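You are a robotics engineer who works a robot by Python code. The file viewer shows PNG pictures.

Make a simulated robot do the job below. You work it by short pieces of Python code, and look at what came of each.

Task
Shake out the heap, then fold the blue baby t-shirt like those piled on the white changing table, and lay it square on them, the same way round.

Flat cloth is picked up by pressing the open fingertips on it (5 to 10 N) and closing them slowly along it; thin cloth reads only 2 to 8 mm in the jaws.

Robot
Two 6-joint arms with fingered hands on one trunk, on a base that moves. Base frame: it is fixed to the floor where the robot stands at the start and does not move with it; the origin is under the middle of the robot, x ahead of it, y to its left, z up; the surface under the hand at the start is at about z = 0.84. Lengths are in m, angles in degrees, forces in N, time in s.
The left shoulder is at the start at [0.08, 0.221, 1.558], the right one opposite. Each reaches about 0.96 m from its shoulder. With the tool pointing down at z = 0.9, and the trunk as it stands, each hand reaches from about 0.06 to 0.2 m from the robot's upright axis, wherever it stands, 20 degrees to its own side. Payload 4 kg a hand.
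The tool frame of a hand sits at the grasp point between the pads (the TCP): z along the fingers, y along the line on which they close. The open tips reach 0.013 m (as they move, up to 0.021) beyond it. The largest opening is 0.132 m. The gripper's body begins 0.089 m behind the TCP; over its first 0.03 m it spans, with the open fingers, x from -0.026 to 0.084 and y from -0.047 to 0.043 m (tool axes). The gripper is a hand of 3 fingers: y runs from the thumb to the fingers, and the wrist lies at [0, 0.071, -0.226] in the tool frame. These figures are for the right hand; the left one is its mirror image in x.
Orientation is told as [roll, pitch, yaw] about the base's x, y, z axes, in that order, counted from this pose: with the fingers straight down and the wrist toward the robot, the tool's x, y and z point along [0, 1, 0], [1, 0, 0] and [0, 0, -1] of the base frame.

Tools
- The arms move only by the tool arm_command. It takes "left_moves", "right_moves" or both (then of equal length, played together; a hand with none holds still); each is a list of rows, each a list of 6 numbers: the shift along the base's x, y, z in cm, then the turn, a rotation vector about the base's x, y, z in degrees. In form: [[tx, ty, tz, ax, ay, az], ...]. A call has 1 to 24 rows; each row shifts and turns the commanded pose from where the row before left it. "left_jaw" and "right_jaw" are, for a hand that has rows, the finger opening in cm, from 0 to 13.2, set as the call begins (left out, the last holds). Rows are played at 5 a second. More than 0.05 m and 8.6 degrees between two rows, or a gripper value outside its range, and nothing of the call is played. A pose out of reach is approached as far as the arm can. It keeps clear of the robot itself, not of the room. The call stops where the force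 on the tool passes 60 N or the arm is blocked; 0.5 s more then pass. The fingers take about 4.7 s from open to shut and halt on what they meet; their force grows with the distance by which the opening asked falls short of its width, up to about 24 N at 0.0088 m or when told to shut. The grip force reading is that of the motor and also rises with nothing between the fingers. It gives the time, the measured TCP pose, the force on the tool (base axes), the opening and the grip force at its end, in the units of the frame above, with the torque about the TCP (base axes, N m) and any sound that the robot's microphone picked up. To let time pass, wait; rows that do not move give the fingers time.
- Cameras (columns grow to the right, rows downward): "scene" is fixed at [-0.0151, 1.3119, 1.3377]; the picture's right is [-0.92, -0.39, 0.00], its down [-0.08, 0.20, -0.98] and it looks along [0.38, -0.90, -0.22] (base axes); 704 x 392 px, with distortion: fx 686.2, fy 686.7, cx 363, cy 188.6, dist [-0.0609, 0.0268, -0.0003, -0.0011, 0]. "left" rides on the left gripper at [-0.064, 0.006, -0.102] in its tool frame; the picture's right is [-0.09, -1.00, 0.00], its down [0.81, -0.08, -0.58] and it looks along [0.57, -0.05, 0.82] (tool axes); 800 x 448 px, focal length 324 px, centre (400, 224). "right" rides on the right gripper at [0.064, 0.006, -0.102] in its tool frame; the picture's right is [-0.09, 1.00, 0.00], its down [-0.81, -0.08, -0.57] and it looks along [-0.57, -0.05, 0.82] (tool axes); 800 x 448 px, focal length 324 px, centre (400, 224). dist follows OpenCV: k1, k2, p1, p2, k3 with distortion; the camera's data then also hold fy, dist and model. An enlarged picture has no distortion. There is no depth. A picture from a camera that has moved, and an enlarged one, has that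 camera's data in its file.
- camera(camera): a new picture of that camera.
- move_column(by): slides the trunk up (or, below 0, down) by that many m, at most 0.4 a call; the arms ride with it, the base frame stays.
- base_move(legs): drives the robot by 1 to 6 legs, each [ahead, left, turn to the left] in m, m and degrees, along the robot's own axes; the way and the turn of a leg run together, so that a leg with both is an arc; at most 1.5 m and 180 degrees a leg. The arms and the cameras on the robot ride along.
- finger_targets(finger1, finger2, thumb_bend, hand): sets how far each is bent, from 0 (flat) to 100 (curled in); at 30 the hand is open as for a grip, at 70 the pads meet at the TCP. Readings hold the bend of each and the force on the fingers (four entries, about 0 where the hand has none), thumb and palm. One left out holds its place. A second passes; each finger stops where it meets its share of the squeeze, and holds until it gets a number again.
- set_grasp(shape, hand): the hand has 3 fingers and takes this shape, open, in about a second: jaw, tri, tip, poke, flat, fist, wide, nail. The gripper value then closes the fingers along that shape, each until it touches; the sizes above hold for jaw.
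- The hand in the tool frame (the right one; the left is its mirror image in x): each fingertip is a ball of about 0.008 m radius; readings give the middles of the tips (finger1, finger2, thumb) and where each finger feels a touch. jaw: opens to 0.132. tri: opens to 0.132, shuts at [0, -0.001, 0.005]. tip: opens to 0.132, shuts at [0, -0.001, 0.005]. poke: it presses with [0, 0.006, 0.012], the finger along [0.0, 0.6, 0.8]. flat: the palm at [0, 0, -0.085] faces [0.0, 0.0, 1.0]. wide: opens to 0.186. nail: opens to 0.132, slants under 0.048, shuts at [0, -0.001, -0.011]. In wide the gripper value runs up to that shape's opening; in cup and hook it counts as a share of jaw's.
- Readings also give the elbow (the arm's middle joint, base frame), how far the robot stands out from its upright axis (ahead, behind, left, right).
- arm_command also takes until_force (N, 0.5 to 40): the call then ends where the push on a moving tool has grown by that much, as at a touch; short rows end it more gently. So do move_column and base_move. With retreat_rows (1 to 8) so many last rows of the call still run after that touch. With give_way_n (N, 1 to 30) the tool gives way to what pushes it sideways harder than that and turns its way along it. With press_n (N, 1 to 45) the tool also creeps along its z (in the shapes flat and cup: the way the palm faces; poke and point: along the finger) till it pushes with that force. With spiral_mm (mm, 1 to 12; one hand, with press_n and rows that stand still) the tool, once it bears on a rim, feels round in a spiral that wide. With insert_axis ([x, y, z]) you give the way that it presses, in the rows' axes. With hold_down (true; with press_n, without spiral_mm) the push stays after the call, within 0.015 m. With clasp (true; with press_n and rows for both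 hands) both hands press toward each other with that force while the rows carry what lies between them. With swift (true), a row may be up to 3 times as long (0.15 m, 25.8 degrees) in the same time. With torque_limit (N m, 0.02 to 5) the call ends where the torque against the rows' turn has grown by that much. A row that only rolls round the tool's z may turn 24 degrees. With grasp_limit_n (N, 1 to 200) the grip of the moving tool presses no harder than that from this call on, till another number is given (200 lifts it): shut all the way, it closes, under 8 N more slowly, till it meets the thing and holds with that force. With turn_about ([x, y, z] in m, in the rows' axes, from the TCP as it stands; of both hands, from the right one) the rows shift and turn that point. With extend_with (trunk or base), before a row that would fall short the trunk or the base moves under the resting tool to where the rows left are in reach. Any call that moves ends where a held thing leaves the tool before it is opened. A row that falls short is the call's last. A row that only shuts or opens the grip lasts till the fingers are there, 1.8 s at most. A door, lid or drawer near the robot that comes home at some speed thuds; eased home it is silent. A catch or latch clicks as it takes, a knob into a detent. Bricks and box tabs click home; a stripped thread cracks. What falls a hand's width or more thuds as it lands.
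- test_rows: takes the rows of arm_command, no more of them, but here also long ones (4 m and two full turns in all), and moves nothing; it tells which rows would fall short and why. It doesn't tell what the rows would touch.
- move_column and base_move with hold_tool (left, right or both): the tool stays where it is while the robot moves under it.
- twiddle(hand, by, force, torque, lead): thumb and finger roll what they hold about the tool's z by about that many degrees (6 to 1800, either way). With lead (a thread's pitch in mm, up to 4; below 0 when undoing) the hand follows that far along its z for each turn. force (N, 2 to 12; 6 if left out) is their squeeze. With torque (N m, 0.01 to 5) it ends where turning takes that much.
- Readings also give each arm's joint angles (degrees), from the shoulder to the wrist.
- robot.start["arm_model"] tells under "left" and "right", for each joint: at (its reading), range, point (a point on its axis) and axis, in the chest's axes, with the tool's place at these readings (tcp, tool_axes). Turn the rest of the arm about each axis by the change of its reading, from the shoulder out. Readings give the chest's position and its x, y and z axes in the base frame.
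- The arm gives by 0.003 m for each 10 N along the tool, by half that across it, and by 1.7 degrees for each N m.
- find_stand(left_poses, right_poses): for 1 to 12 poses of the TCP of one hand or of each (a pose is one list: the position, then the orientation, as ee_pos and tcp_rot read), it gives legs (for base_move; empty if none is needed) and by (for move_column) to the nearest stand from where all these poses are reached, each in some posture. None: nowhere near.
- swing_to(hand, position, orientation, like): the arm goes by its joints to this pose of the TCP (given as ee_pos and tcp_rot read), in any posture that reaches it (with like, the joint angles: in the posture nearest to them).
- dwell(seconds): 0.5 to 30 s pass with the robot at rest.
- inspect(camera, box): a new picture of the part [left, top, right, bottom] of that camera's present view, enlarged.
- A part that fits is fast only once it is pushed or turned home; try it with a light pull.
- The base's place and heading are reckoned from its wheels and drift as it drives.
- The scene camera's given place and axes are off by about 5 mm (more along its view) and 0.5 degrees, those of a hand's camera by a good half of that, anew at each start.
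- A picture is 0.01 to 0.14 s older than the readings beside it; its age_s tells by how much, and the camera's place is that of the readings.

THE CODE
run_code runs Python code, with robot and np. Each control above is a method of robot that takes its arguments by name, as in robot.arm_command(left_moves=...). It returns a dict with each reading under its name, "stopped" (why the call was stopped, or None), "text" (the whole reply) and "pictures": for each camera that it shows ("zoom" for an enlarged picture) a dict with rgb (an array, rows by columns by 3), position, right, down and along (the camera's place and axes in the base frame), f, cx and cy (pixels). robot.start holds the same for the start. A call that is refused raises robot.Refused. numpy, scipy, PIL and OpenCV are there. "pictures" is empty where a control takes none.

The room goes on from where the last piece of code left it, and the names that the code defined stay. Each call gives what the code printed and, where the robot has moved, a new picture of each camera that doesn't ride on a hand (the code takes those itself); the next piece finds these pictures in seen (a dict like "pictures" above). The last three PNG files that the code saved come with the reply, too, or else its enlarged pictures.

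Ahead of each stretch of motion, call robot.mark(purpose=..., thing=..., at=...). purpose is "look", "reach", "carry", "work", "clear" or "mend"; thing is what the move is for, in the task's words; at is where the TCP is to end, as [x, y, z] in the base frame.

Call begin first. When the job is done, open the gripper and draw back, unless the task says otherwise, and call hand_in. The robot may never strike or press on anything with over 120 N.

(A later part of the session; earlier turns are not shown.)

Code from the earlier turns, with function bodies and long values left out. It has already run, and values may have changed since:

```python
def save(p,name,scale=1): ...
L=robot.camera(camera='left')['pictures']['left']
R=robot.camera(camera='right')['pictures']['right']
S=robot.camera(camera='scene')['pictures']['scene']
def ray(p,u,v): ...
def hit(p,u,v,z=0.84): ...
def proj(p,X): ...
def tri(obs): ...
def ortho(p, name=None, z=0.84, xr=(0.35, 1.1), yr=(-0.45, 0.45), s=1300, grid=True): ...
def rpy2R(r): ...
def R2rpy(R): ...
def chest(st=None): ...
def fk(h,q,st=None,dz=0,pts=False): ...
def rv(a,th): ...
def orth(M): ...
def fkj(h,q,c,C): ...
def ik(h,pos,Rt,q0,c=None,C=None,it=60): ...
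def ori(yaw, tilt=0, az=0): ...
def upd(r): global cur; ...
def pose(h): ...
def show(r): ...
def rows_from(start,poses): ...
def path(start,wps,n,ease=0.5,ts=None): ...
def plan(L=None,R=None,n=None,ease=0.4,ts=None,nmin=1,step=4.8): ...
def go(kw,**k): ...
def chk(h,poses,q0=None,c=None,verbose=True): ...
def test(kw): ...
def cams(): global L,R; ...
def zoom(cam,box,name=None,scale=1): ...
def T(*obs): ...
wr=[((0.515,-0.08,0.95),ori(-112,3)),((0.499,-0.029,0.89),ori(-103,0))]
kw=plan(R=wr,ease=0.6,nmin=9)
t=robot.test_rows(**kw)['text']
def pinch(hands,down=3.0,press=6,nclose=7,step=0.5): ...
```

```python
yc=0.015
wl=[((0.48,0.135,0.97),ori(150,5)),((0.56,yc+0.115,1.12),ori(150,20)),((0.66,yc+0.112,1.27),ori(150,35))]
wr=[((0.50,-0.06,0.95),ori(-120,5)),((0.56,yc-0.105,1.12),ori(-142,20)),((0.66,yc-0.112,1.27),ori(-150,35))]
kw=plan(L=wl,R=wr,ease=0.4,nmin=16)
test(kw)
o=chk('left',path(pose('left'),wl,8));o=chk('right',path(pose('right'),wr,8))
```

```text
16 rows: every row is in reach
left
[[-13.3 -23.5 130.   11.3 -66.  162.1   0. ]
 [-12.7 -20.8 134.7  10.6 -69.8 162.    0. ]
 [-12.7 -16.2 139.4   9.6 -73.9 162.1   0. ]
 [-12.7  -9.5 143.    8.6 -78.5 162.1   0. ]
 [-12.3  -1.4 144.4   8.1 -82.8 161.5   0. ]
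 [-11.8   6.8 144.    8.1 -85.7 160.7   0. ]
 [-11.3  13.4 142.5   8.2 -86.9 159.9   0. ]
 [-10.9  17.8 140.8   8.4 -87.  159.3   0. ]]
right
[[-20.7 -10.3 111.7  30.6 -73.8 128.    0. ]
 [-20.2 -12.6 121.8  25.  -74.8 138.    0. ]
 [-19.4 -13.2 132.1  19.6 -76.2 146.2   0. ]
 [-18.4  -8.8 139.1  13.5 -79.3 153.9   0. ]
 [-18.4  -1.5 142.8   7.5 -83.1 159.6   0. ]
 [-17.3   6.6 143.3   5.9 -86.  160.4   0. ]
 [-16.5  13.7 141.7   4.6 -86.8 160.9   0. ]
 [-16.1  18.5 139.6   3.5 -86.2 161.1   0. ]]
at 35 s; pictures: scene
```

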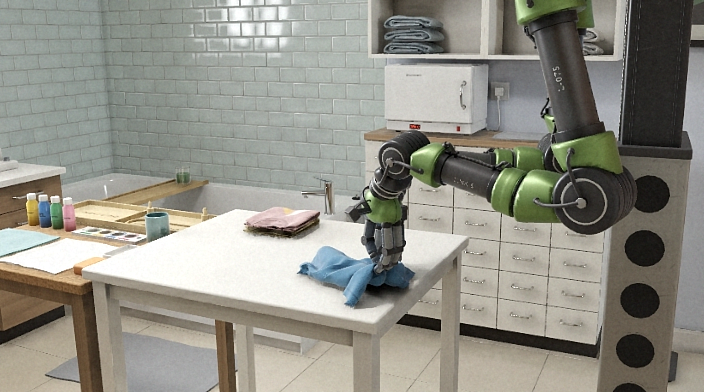

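```python
robot.mark(purpose='work',thing='heap: lift by the shoulders to shake it out',at=[0.72,yc-0.112,1.27])
wl=[((0.49,0.135,0.97),ori(150,5)),((0.60,yc+0.115,1.12),ori(150,20)),((0.72,yc+0.112,1.27),ori(150,35))]
wr=[((0.51,-0.06,0.95),ori(-120,5)),((0.60,yc-0.105,1.12),ori(-142,20)),((0.72,yc-0.112,1.27),ori(-150,35))]
kw=plan(L=wl,R=wr,ease=0.4,nmin=16)
r=go(kw)
cams();save(L,'l.png',1.5);save(R,'r.png',1.5)
zoom('scene',[150,20,480,260],'z.png',2);
```

```text
t 38.6 stopped None
left [0.721 0.126 1.27 ] [-19.3, 29.7, 144.7] F [0.0, -2.3, -1.7] gap 0.0 grip 24.1 ff [0.1, 0.0, 0.0, 0.0, 0.0, 0.0] q [-9.3, 22.9, 0.0, 131.6, 10.1, -82.8, 157.9]
right [ 0.72  -0.098  1.268] [19.2, 29.4, -145.0] F [-1.4, 0.9, -1.7] gap 0.0 grip 24.1 ff [0.0, 0.0, 0.0, 0.1, 0.0, 0.0] q [-13.9, 23.3, 0.0, 130.5, 5.5, -82.1, 159.9]
at 40 s; pictures: scene, l.png, r.png, z.png
```

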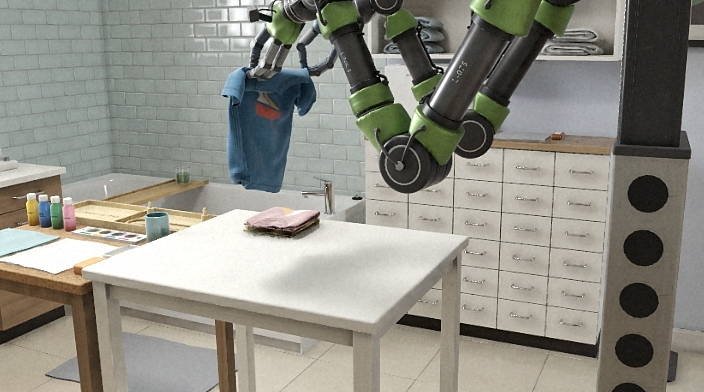

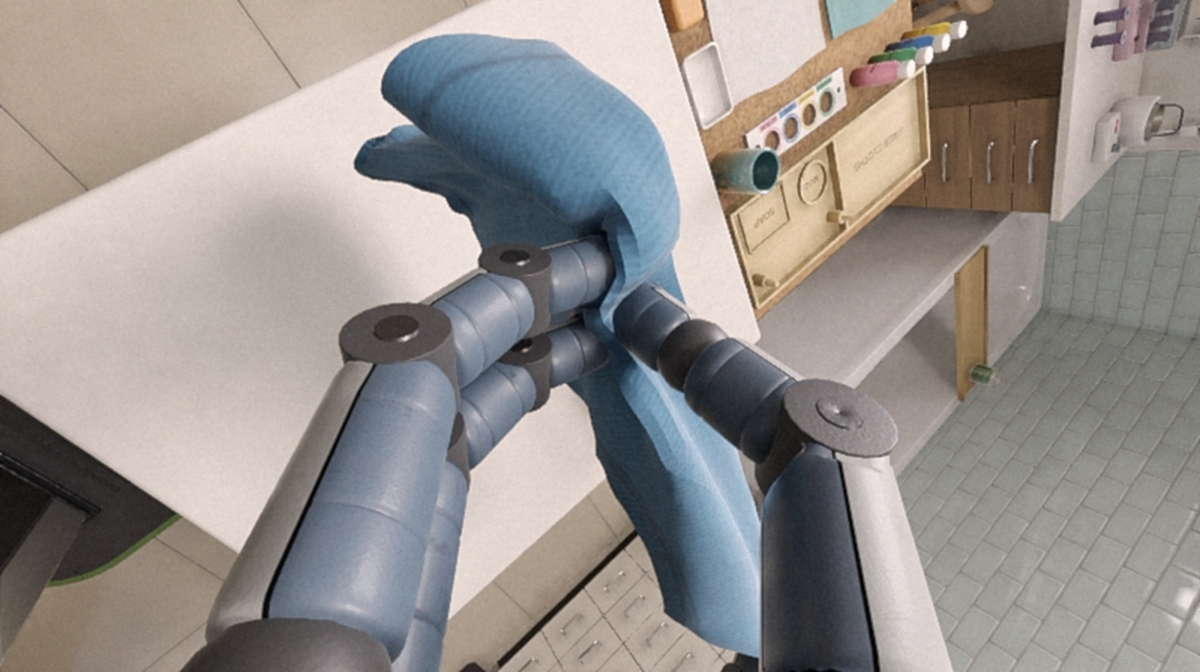

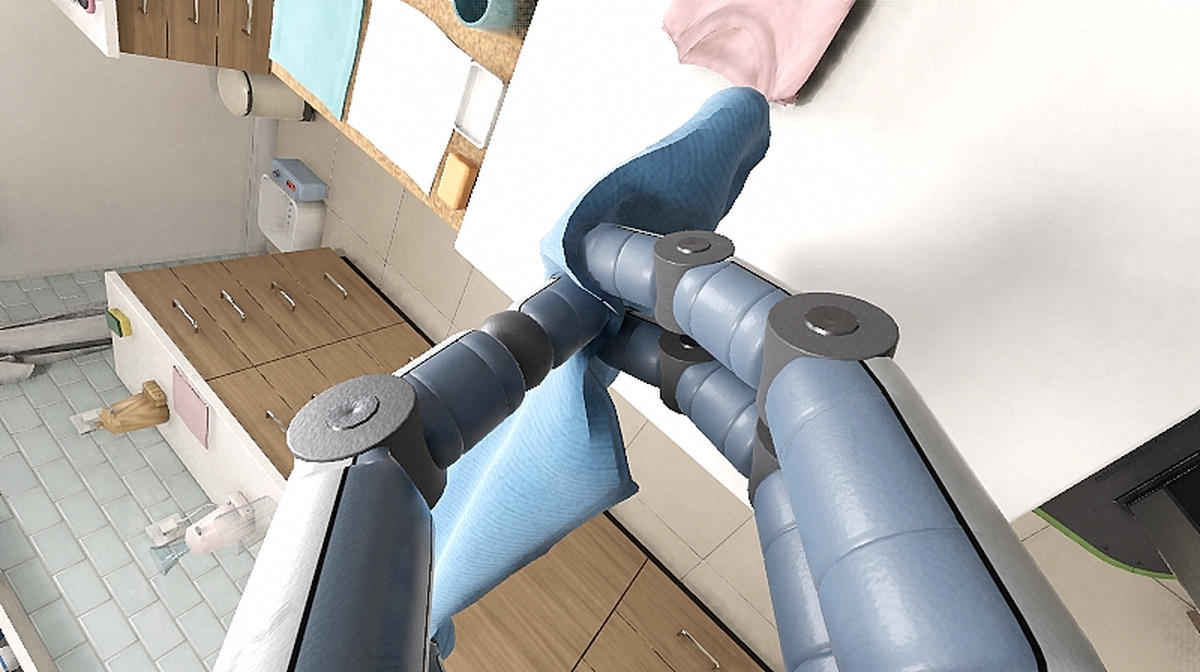

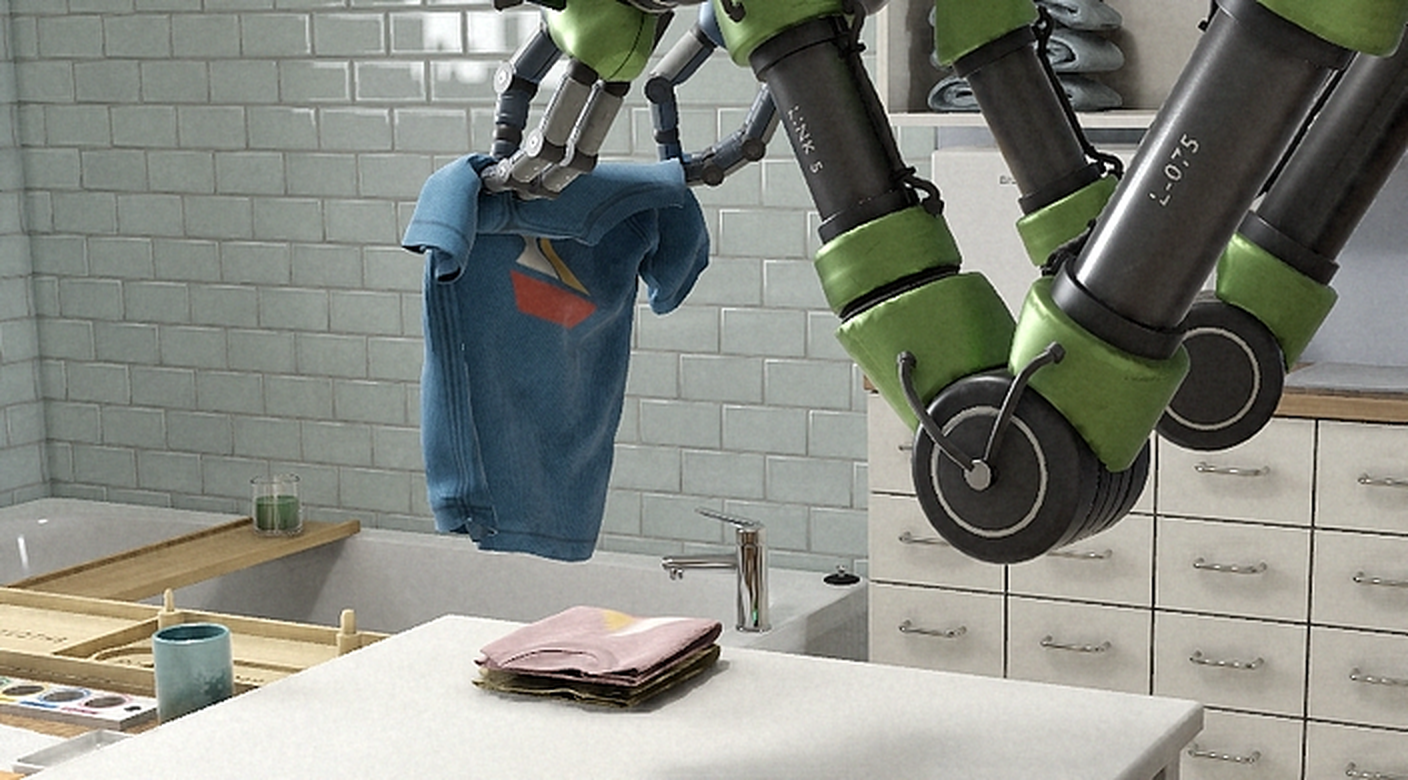

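```python
ZS5=zoom('scene',[215,55,335,125],'a.png',2);ZS6=zoom('scene',[205,130,325,200],'b.png',2)
ZR4=zoom('right',[400,0,620,124],'c.png',1.6)
for y in (0.13,): 
    for uv in [(234,183),(241,185)]:
        d=ray(S,*uv);o=S['position'];print(o+d*(y-o[1])/d[1])
d=ray(S,279,191);print(o+d*(-0.1-o[1])/d[1])
```

```text
[0.779 0.13  1.039]
[0.762 0.13  1.036]
[ 0.805 -0.1    0.972]
at 40 s; pictures: a.png, b.png, c.png
```

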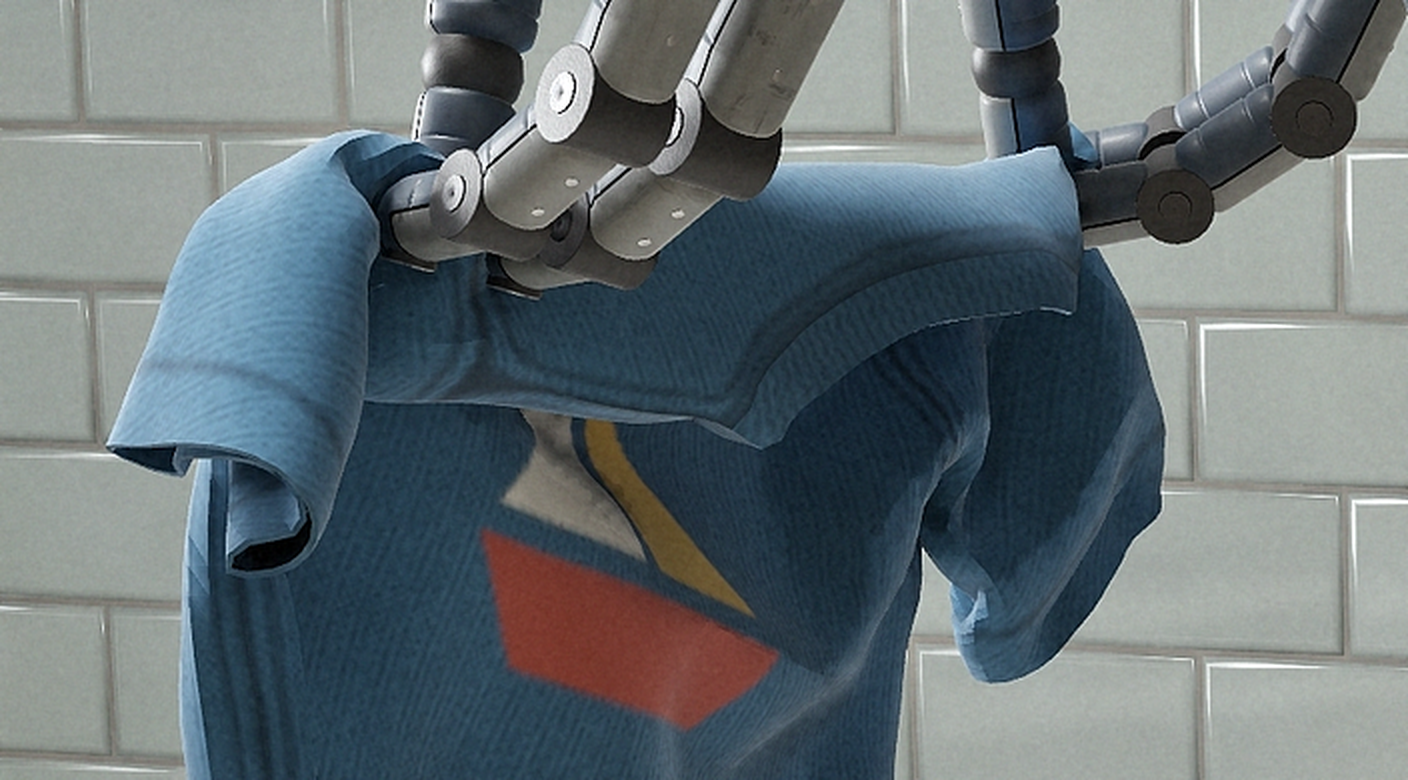

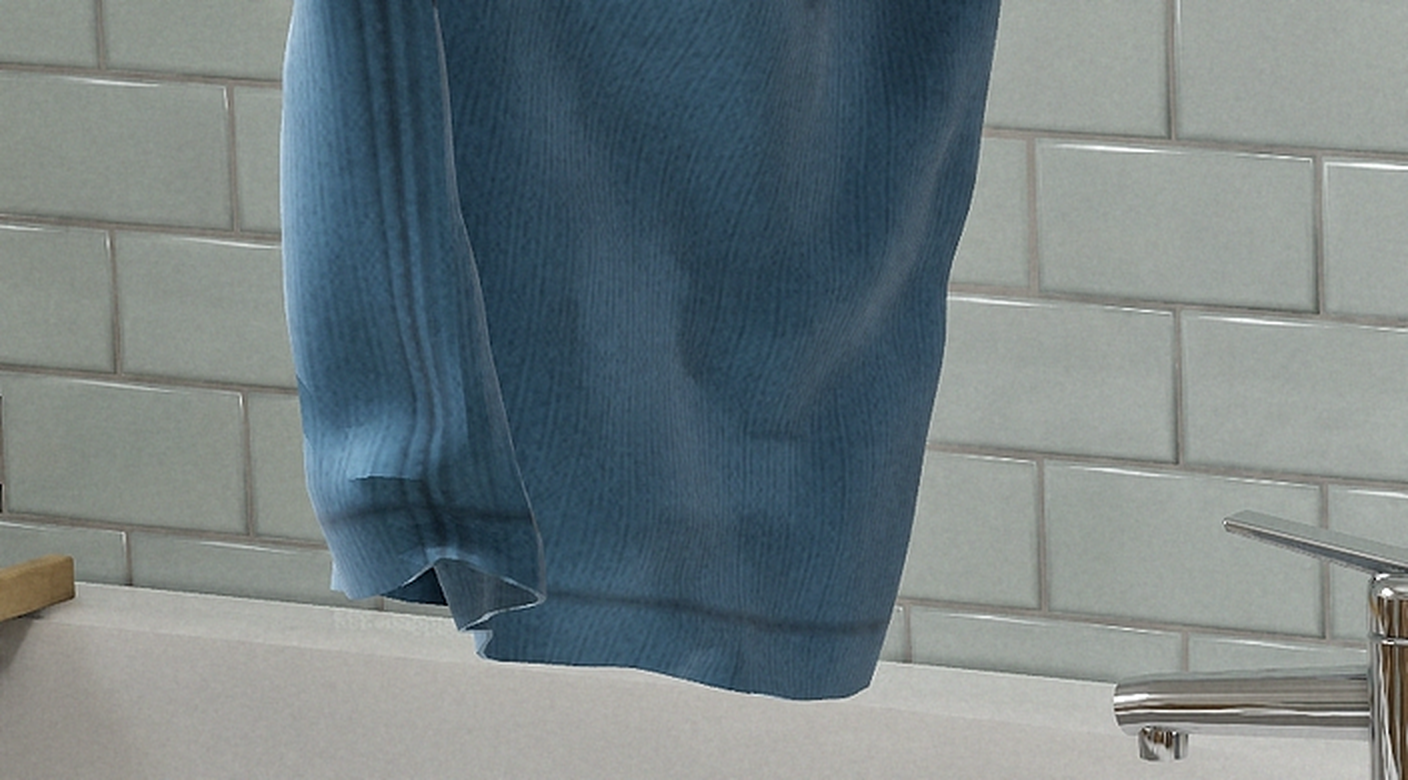

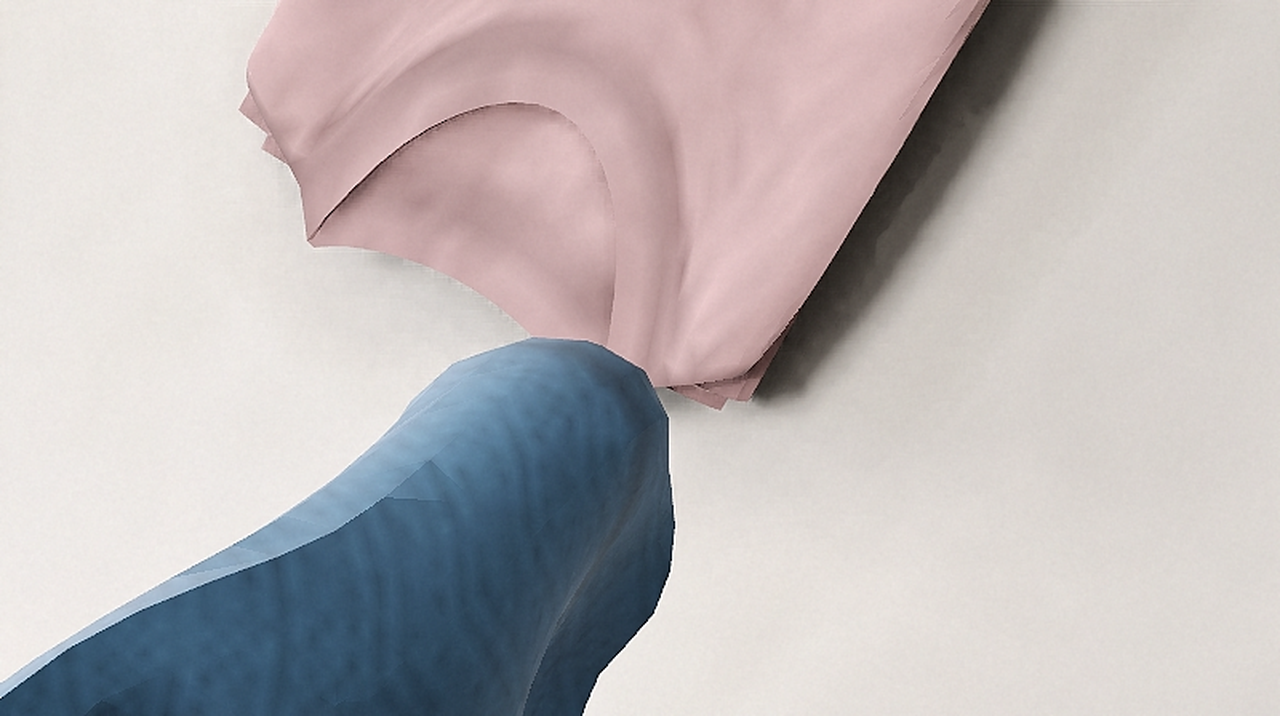

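```python
robot.mark(purpose='work',thing='heap: shake out',at=[0.72,-0.098,1.27])
sh=[(2,6),(0,0),(-4,-11),(0,0),(4,11),(0,0),(-4,-11),(0,0),(4,11),(0,0),(-4,-11),(0,0),(2,5),(0,0)]
rl=[[dx,0,dz,0,-dz*0.7,0] for dx,dz in sh];rr=[list(a) for a in rl]
rl[0][2]-=2.0;rl[0][1]-=0.05;rl[2][2]-=2.5;rl[2][1]-=0.15
t=robot.test_rows(left_moves=rl,right_moves=rr)['text'];print(t[:200])
if 'short' not in t:
    r=go(dict(left_moves=rl,right_moves=rr),swift=True)
    cams();save(L,'l.png',1.2);save(R,'r.png',1.2)
    zoom('scene',[150,40,430,220],'z.png',2)
```

```text
every row is in reach
left fingertips at the last pose, as now bent (base frame): [[0.726, 0.136, 1.222], [0.717, 0.115, 1.216], [0.73, 0.118, 1.228]]
right fingertips at the last pose, as now bent (b
t 43.4 stopped None
left [0.718 0.124 1.226] [-19.4, 29.8, 144.9] F [0.4, -2.4, -1.0] gap 0.0 grip 24.3 ff [0.0, 0.0, 0.0, 0.0, 0.0, 0.1] q [-9.8, 16.6, 0.0, 130.2, 9.6, -75.0, 156.8]
right [ 0.718 -0.097  1.268] [19.1, 29.7, -144.8] F [-1.2, 1.4, -2.4] gap 0.0 grip 24.5 ff [0.1, 0.0, 0.1, 0.0, 0.1, 0.0] q [-13.7, 23.1, 0.0, 130.5, 6.0, -81.8, 159.8]
at 46 s; pictures: scene, l.png, r.png, z.png
```

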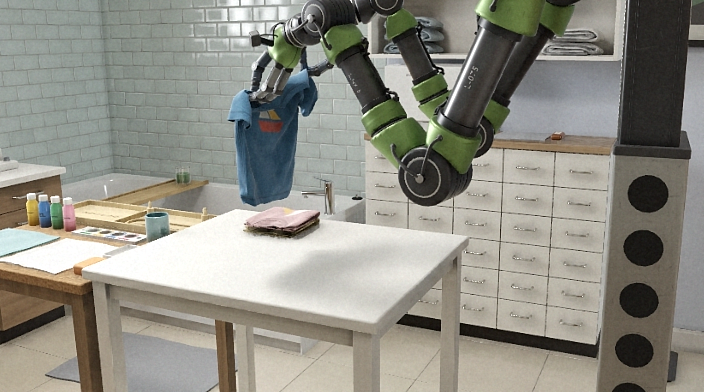

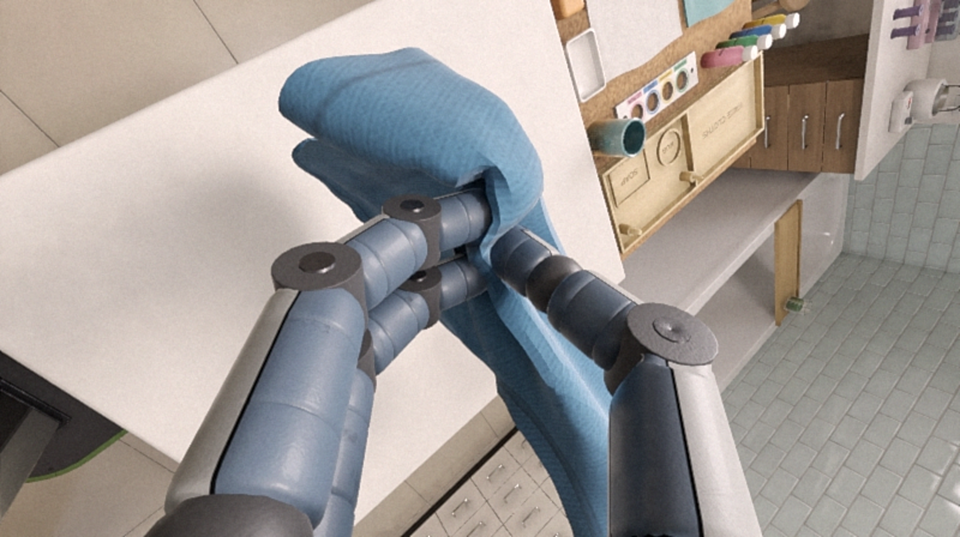

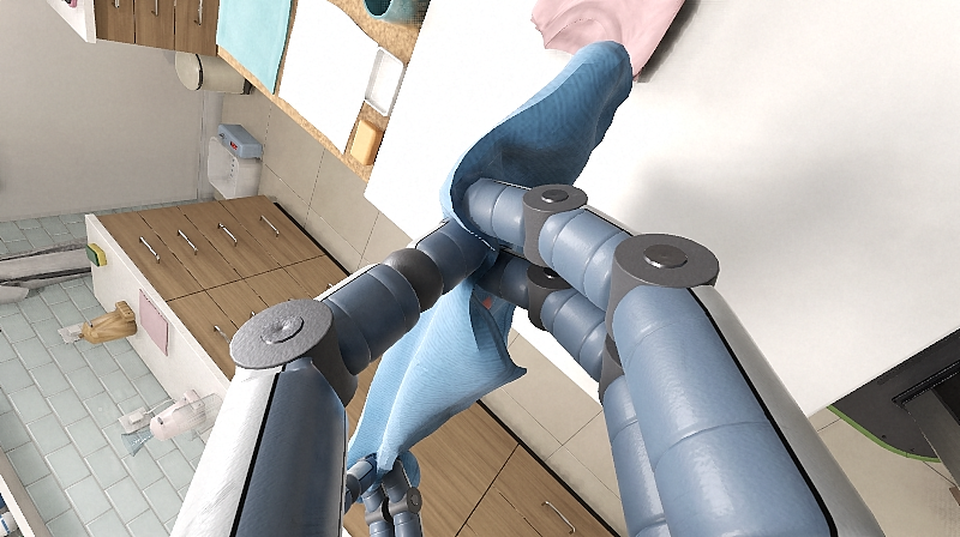

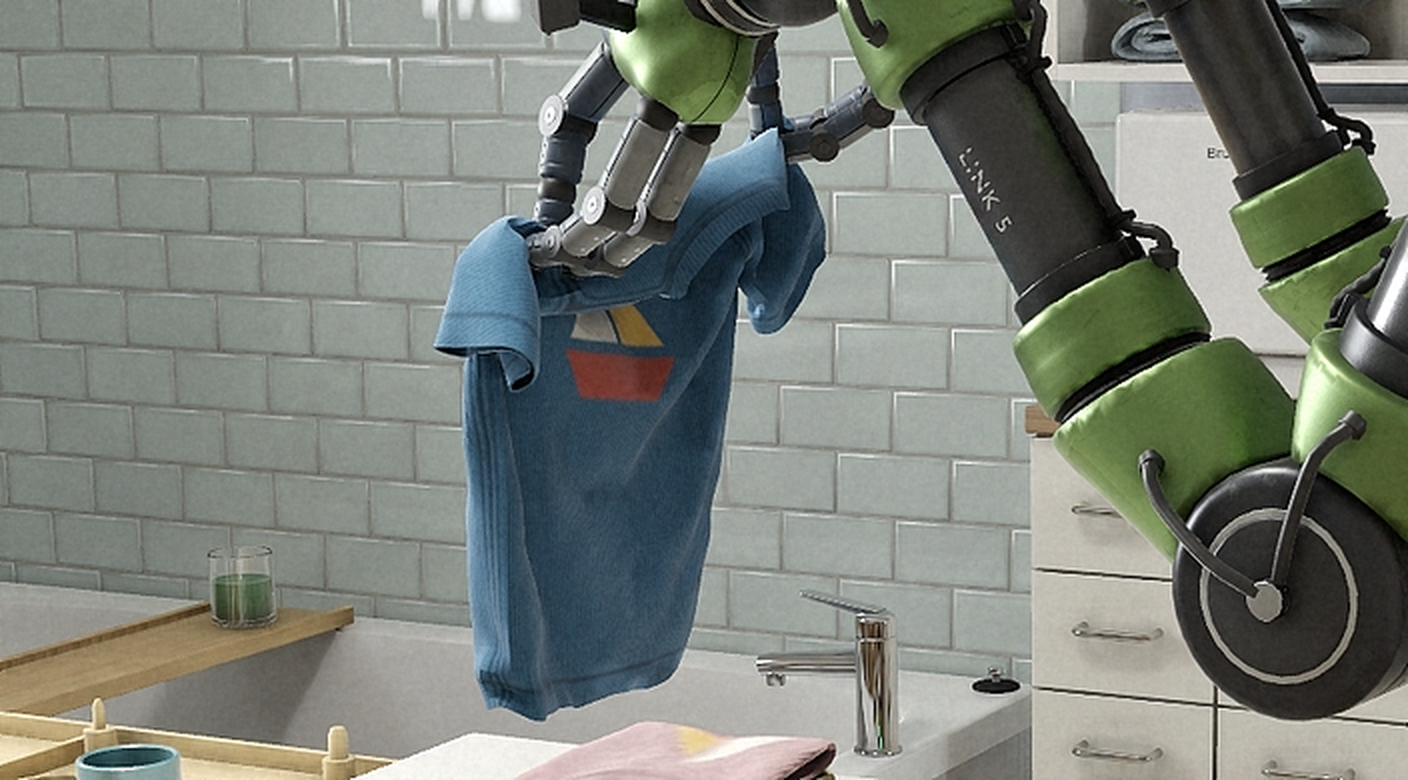

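```python
yc=0.015
wr=[((0.81,yc-0.100,1.22),ori(-150,40)),((0.83,yc-0.100,1.14),ori(-150,38)),((0.72,yc-0.105,1.03),ori(-150,27)),((0.60,yc-0.11,0.955),ori(-150,13)),((0.495,yc-0.112,0.915),ori(-150,0))]
wl=[((0.81,yc+0.121,1.178),ori(150,40)),((0.833,yc+0.121,1.098),ori(150,38)),((0.742,yc+0.116,0.994),ori(150,27)),((0.635,yc+0.111,0.93),ori(150,13)),((0.536,yc+0.109,0.905),ori(150,0))]
print([round(float(np.linalg.norm(np.subtract(a[0],b[0]))),3) for a,b in zip(wl,wr)])
ts=np.cumsum([2.2,1.7,3.1,2.8,2.4])
kw=plan(L=wl,R=wr,ease=0.3,n=24,ts=ts)
t=robot.test_rows(**kw)['text'];print(t[:200])
if 'short' not in t:
    robot.mark(purpose='work',thing='blue baby t-shirt: lay it flat, face down',at=[0.495,yc-0.112,0.86])
    r=go(kw)
    cams();save(L,'l.png',1.3);save(R,'r.png',1.3)
    zoom('scene',[220,200,430,318],'z.png',2.2)
```

```text
[0.225, 0.225, 0.225, 0.225, 0.225]
every row is in reach
left fingertips at the last pose, as now bent (base frame): [[0.542, 0.136, 0.899], [0.53, 0.114, 0.899], [0.548, 0.118, 0.901]]
right fingertips at the last pose, as now bent (b
t 51.7 stopped None
left [0.538 0.125 0.904] [0.0, -0.1, 149.7] F [0.3, -2.6, 0.2] gap 0.0 grip 24.2 ff [0.0, 0.0, 0.1, 0.0, 0.1, 0.0] q [-11.6, -11.6, 0.0, 115.6, 13.0, -66.1, 160.1]
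right [ 0.497 -0.097  0.914] [0.4, -0.2, -149.8] F [0.5, 2.4, -0.3] gap 0.0 grip 23.9 ff [0.0, 0.1, 0.0, 0.1, 0.0, 0.0] q [-19.4, -16.5, 0.0, 121.5, 7.3, -65.8, 168.4]
at 52 s; pictures: scene, l.png, r.png, z.png
```

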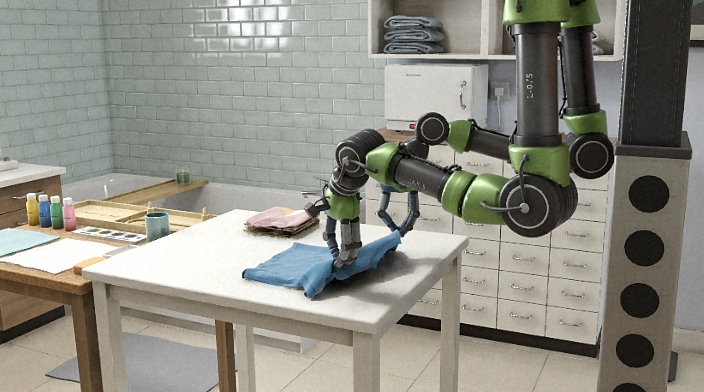

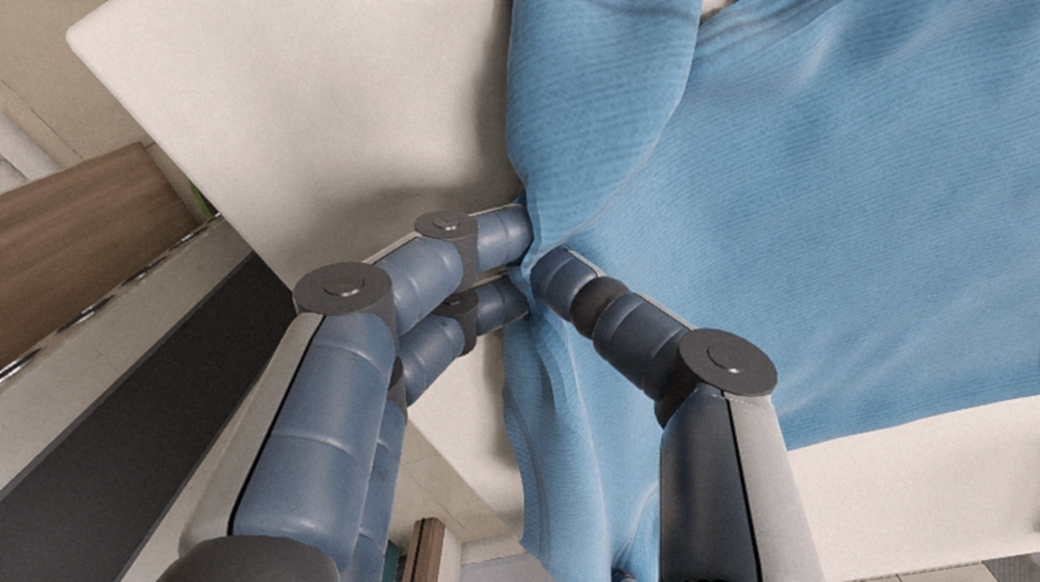

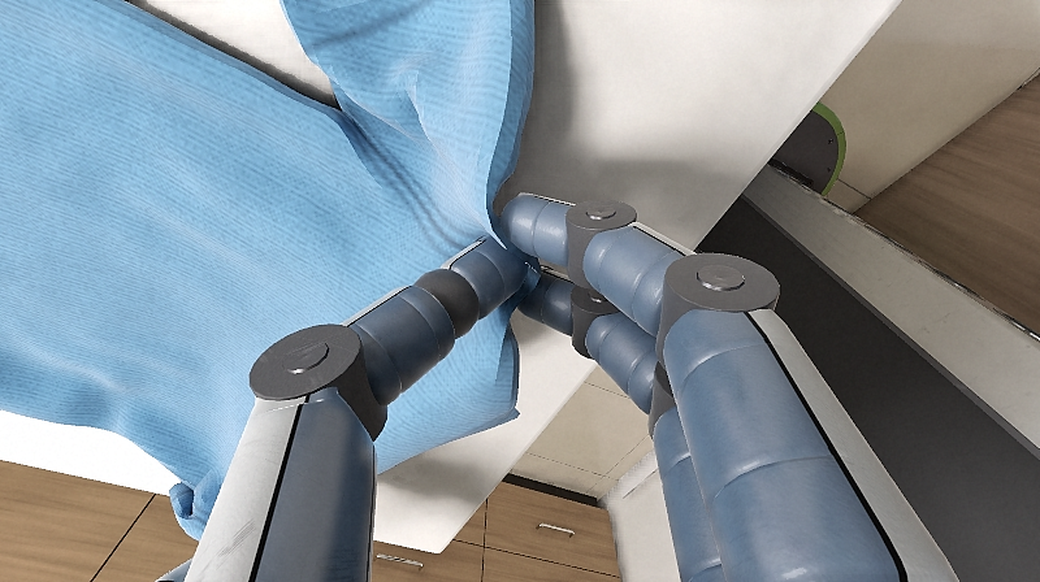

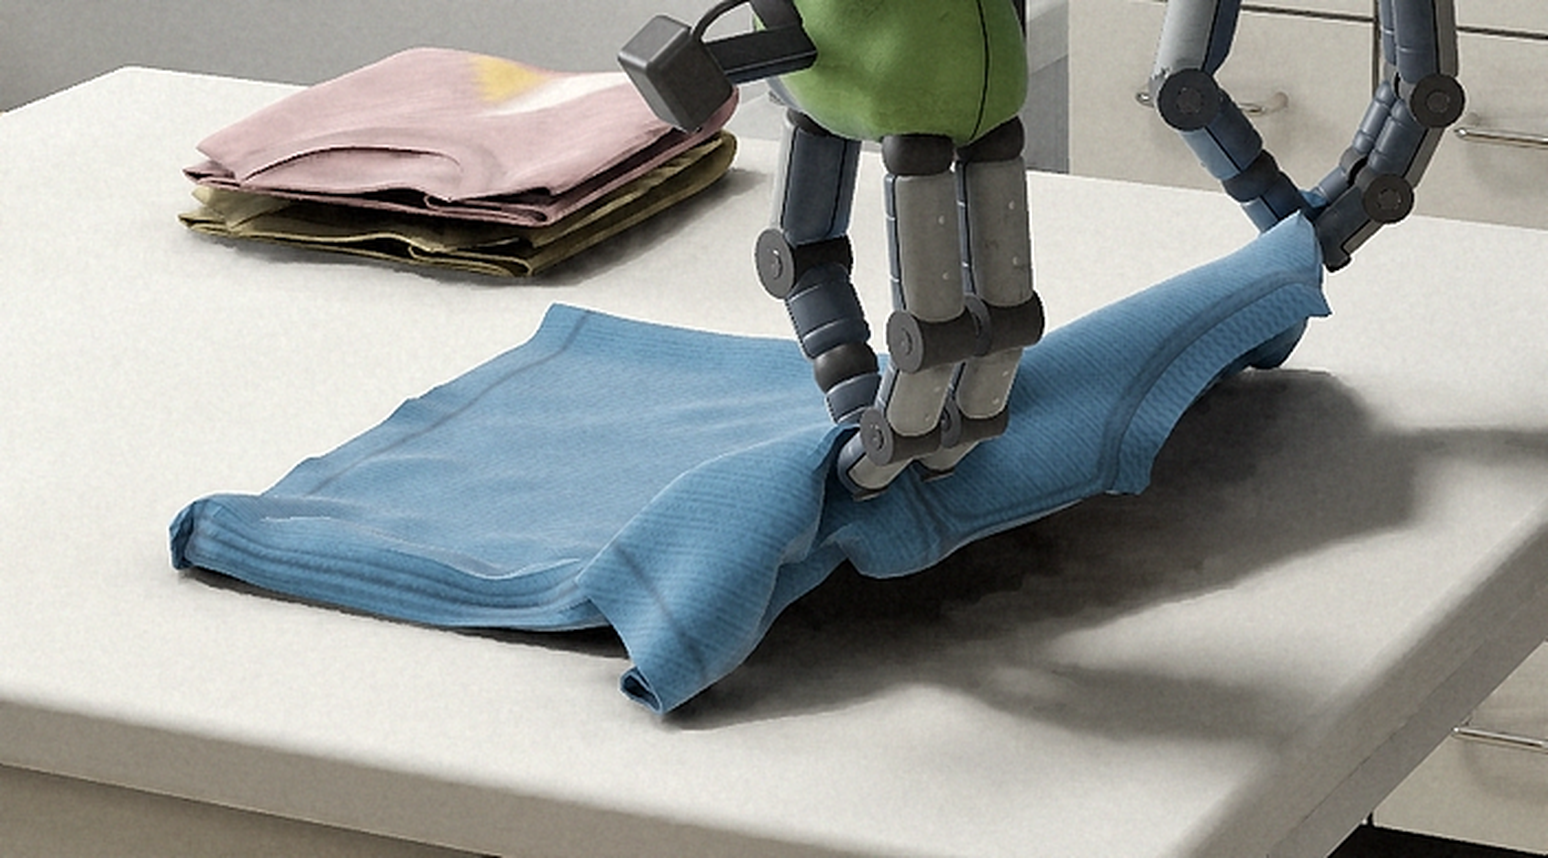

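```python
pl,Ql=pose('left');pr,Qr=pose('right')
kw=plan(L=[((0.548,0.124,0.866),ori(150,0))],R=[((0.503,-0.097,0.864),ori(-150,0))],n=6,ease=0.5)
r=go(kw)
robot.mark(purpose='clear',thing='blue baby t-shirt',at=[0.62,-0.06,1.06])
r=go(dict(left_moves=[[0,0,0,0,0,0],[0,0,0,0,0,0],[0,0,0.2,0,0,0],[0,0,0.4,0,0,0],[0,0,1,0,0,0]],right_moves=[[0,0,0,0,0,0],[0,0,0,0,0,0],[0,0,0.2,0,0,0],[0,0,0.4,0,0,0],[0,0,1,0,0,0]]),left_jaw=4.0,right_jaw=4.0)
cams();save(L,'l.png',1.3);save(R,'r.png',1.3)
zoom('scene',[220,200,430,318],'z.png',2.2);
```

```text
t 53.8 stopped None
left [0.548 0.124 0.867] [0.1, -0.1, 150.2] F [-0.7, -2.4, 0.7] gap 0.0 grip 24.0 ff [0.0, 0.1, 0.1, 0.0, 0.1, 0.0] q [-11.4, -10.6, 0.0, 108.5, 13.5, -60.1, 158.9]
right [ 0.503 -0.097  0.864] [-0.3, 0.2, -150.2] F [0.4, 2.3, 0.7] gap 0.0 grip 24.5 ff [0.0, 0.0, 0.0, 0.0, 0.1, 0.0] q [-18.6, -16.4, 0.0, 112.9, 8.8, -57.2, 166.7]
t 56.5 stopped None
left [0.548 0.124 0.882] [0.0, -0.1, 150.2] F [0.2, 0.1, -0.1] gap 0.0406 grip 0.0 ff [0.0, 0.0, 0.1, 0.0, 0.0, 0.0] q [-11.5, -10.5, 0.0, 111.1, 13.1, -62.7, 159.7]
right [ 0.502 -0.098  0.88 ] [-0.3, 0.1, -150.3] F [0.2, 0.0, -0.7] gap 0.041 grip 0.0 ff [0.1, 0.0, 0.0, 0.0, 0.0, 0.1] q [-18.5, -16.4, 0.0, 115.6, 8.6, -59.9, 167.2]
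at 57 s; pictures: scene, l.png, r.png, z.png
```

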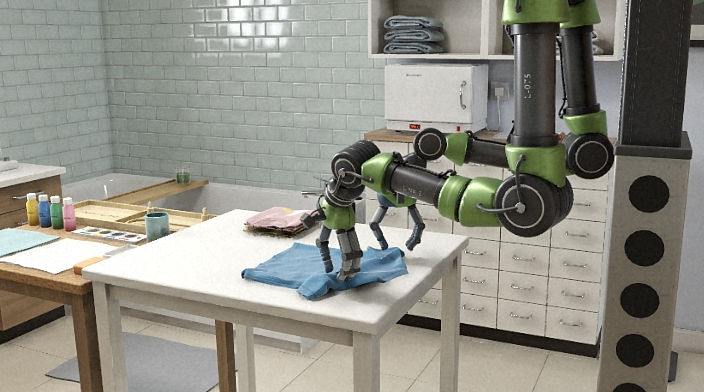

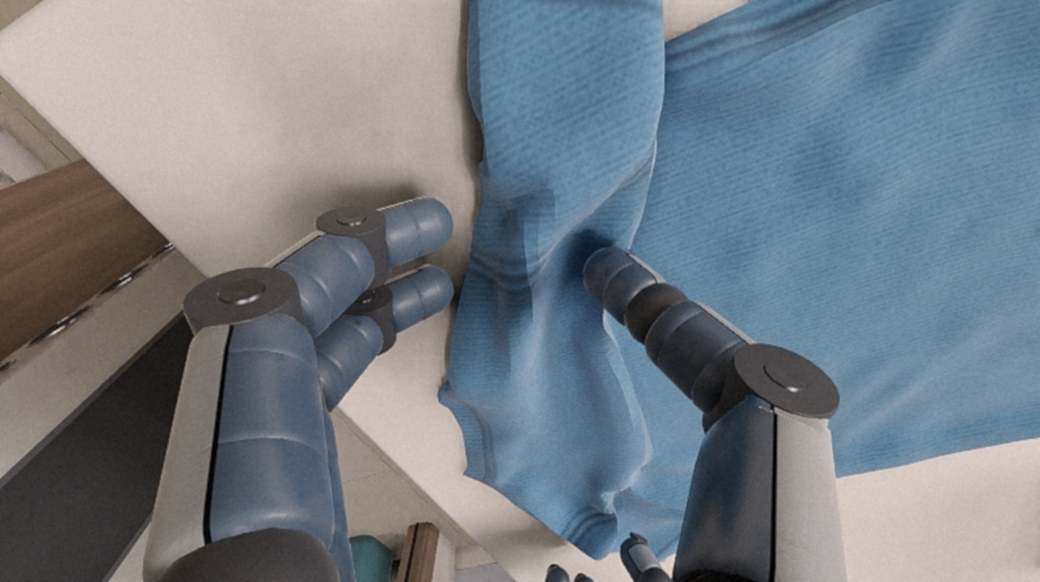

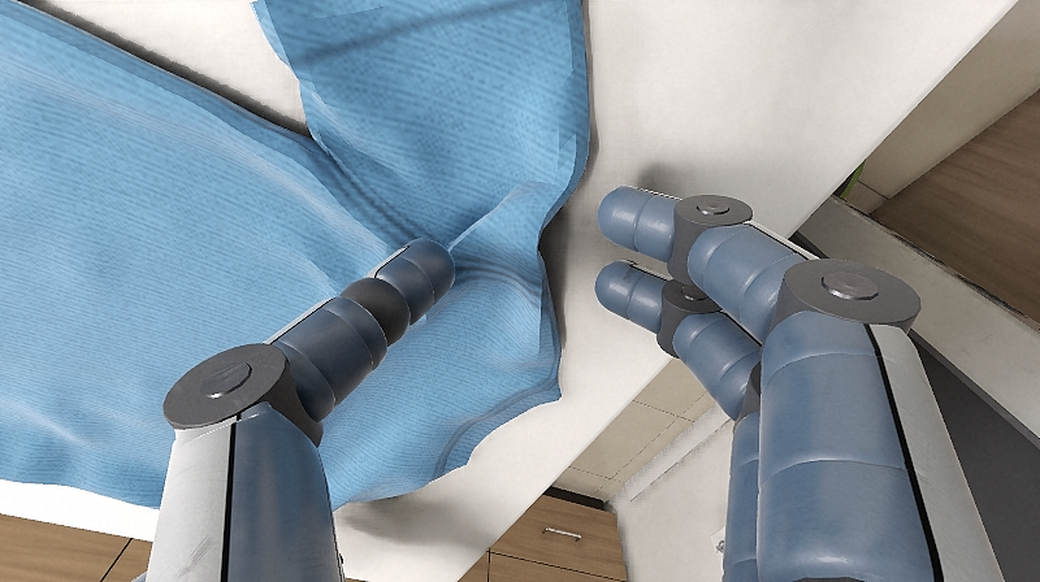

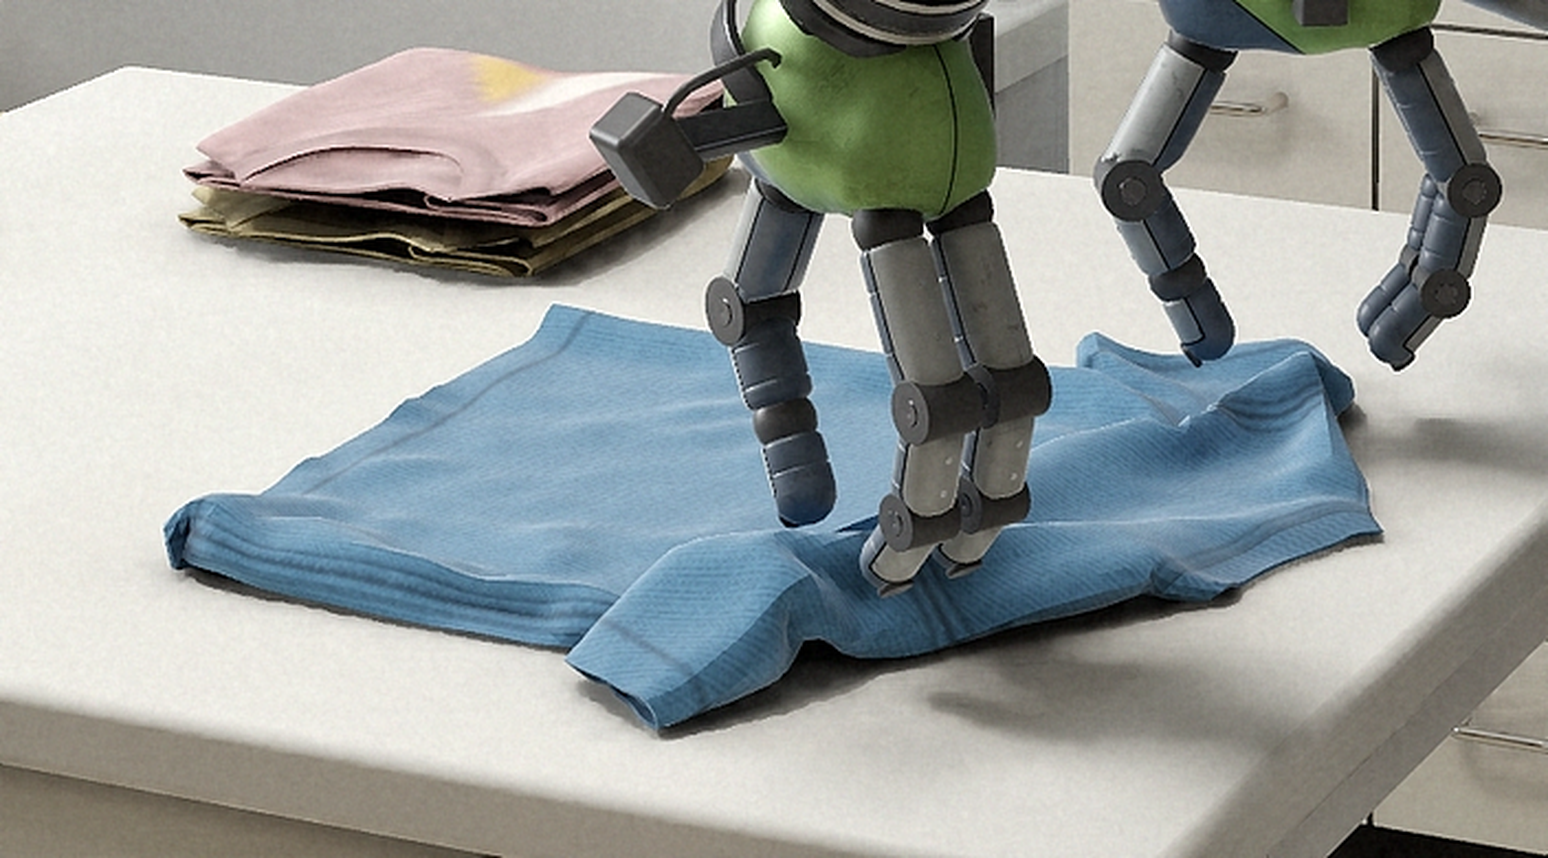

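```python
wl=[((0.555,0.135,0.94),ori(142,5)),((0.62,0.17,1.08),ori(95,28))]
wr=[((0.515,-0.097,0.94),ori(-142,5)),((0.63,-0.06,1.08),ori(-90,28))]
kw=plan(L=wl,R=wr,ease=0.4,nmin=12)
t=robot.test_rows(**kw)['text'];print(t[:200])
if 'short' not in t:
    r=go(kw,left_jaw=10,right_jaw=10)
    cams();L5,R5=L,R
    save(R,'r.png',1.5)
    ortho(L,'a.png',z=0.845,xr=(0.38,0.85),yr=(-0.25,0.28),s=2200);ortho(R,'b.png',z=0.845,xr=(0.38,0.85),yr=(-0.25,0.28),s=2200)
```

```text
every row is in reach
left fingertips at the last pose, as now bent (base frame): [[0.631, 0.198, 1.08], [0.61, 0.196, 1.068], [0.624, 0.14, 1.077]]
right fingertips at the last pose, as now bent (bas
t 59.5 stopped None
left [0.621 0.17  1.08 ] [-27.8, 2.8, 94.4] F [0.2, -0.8, -0.9] gap 0.1006 grip 0.1 ff [0.0, 0.0, 0.1, 0.0, 0.0, 0.0] q [3.6, 0.7, 0.0, 129.6, 42.6, -97.9, 99.9]
right [ 0.63  -0.059  1.08 ] [27.9, -0.2, -90.2] F [-1.6, -0.7, -0.9] gap 0.1005 grip 0.1 ff [0.0, 0.0, 0.0, 0.0, 0.0, 0.1] q [-15.0, 4.6, 0.0, 125.6, 31.6, -92.6, 107.2]
at 60 s; pictures: scene, r.png, a.png, b.png
```

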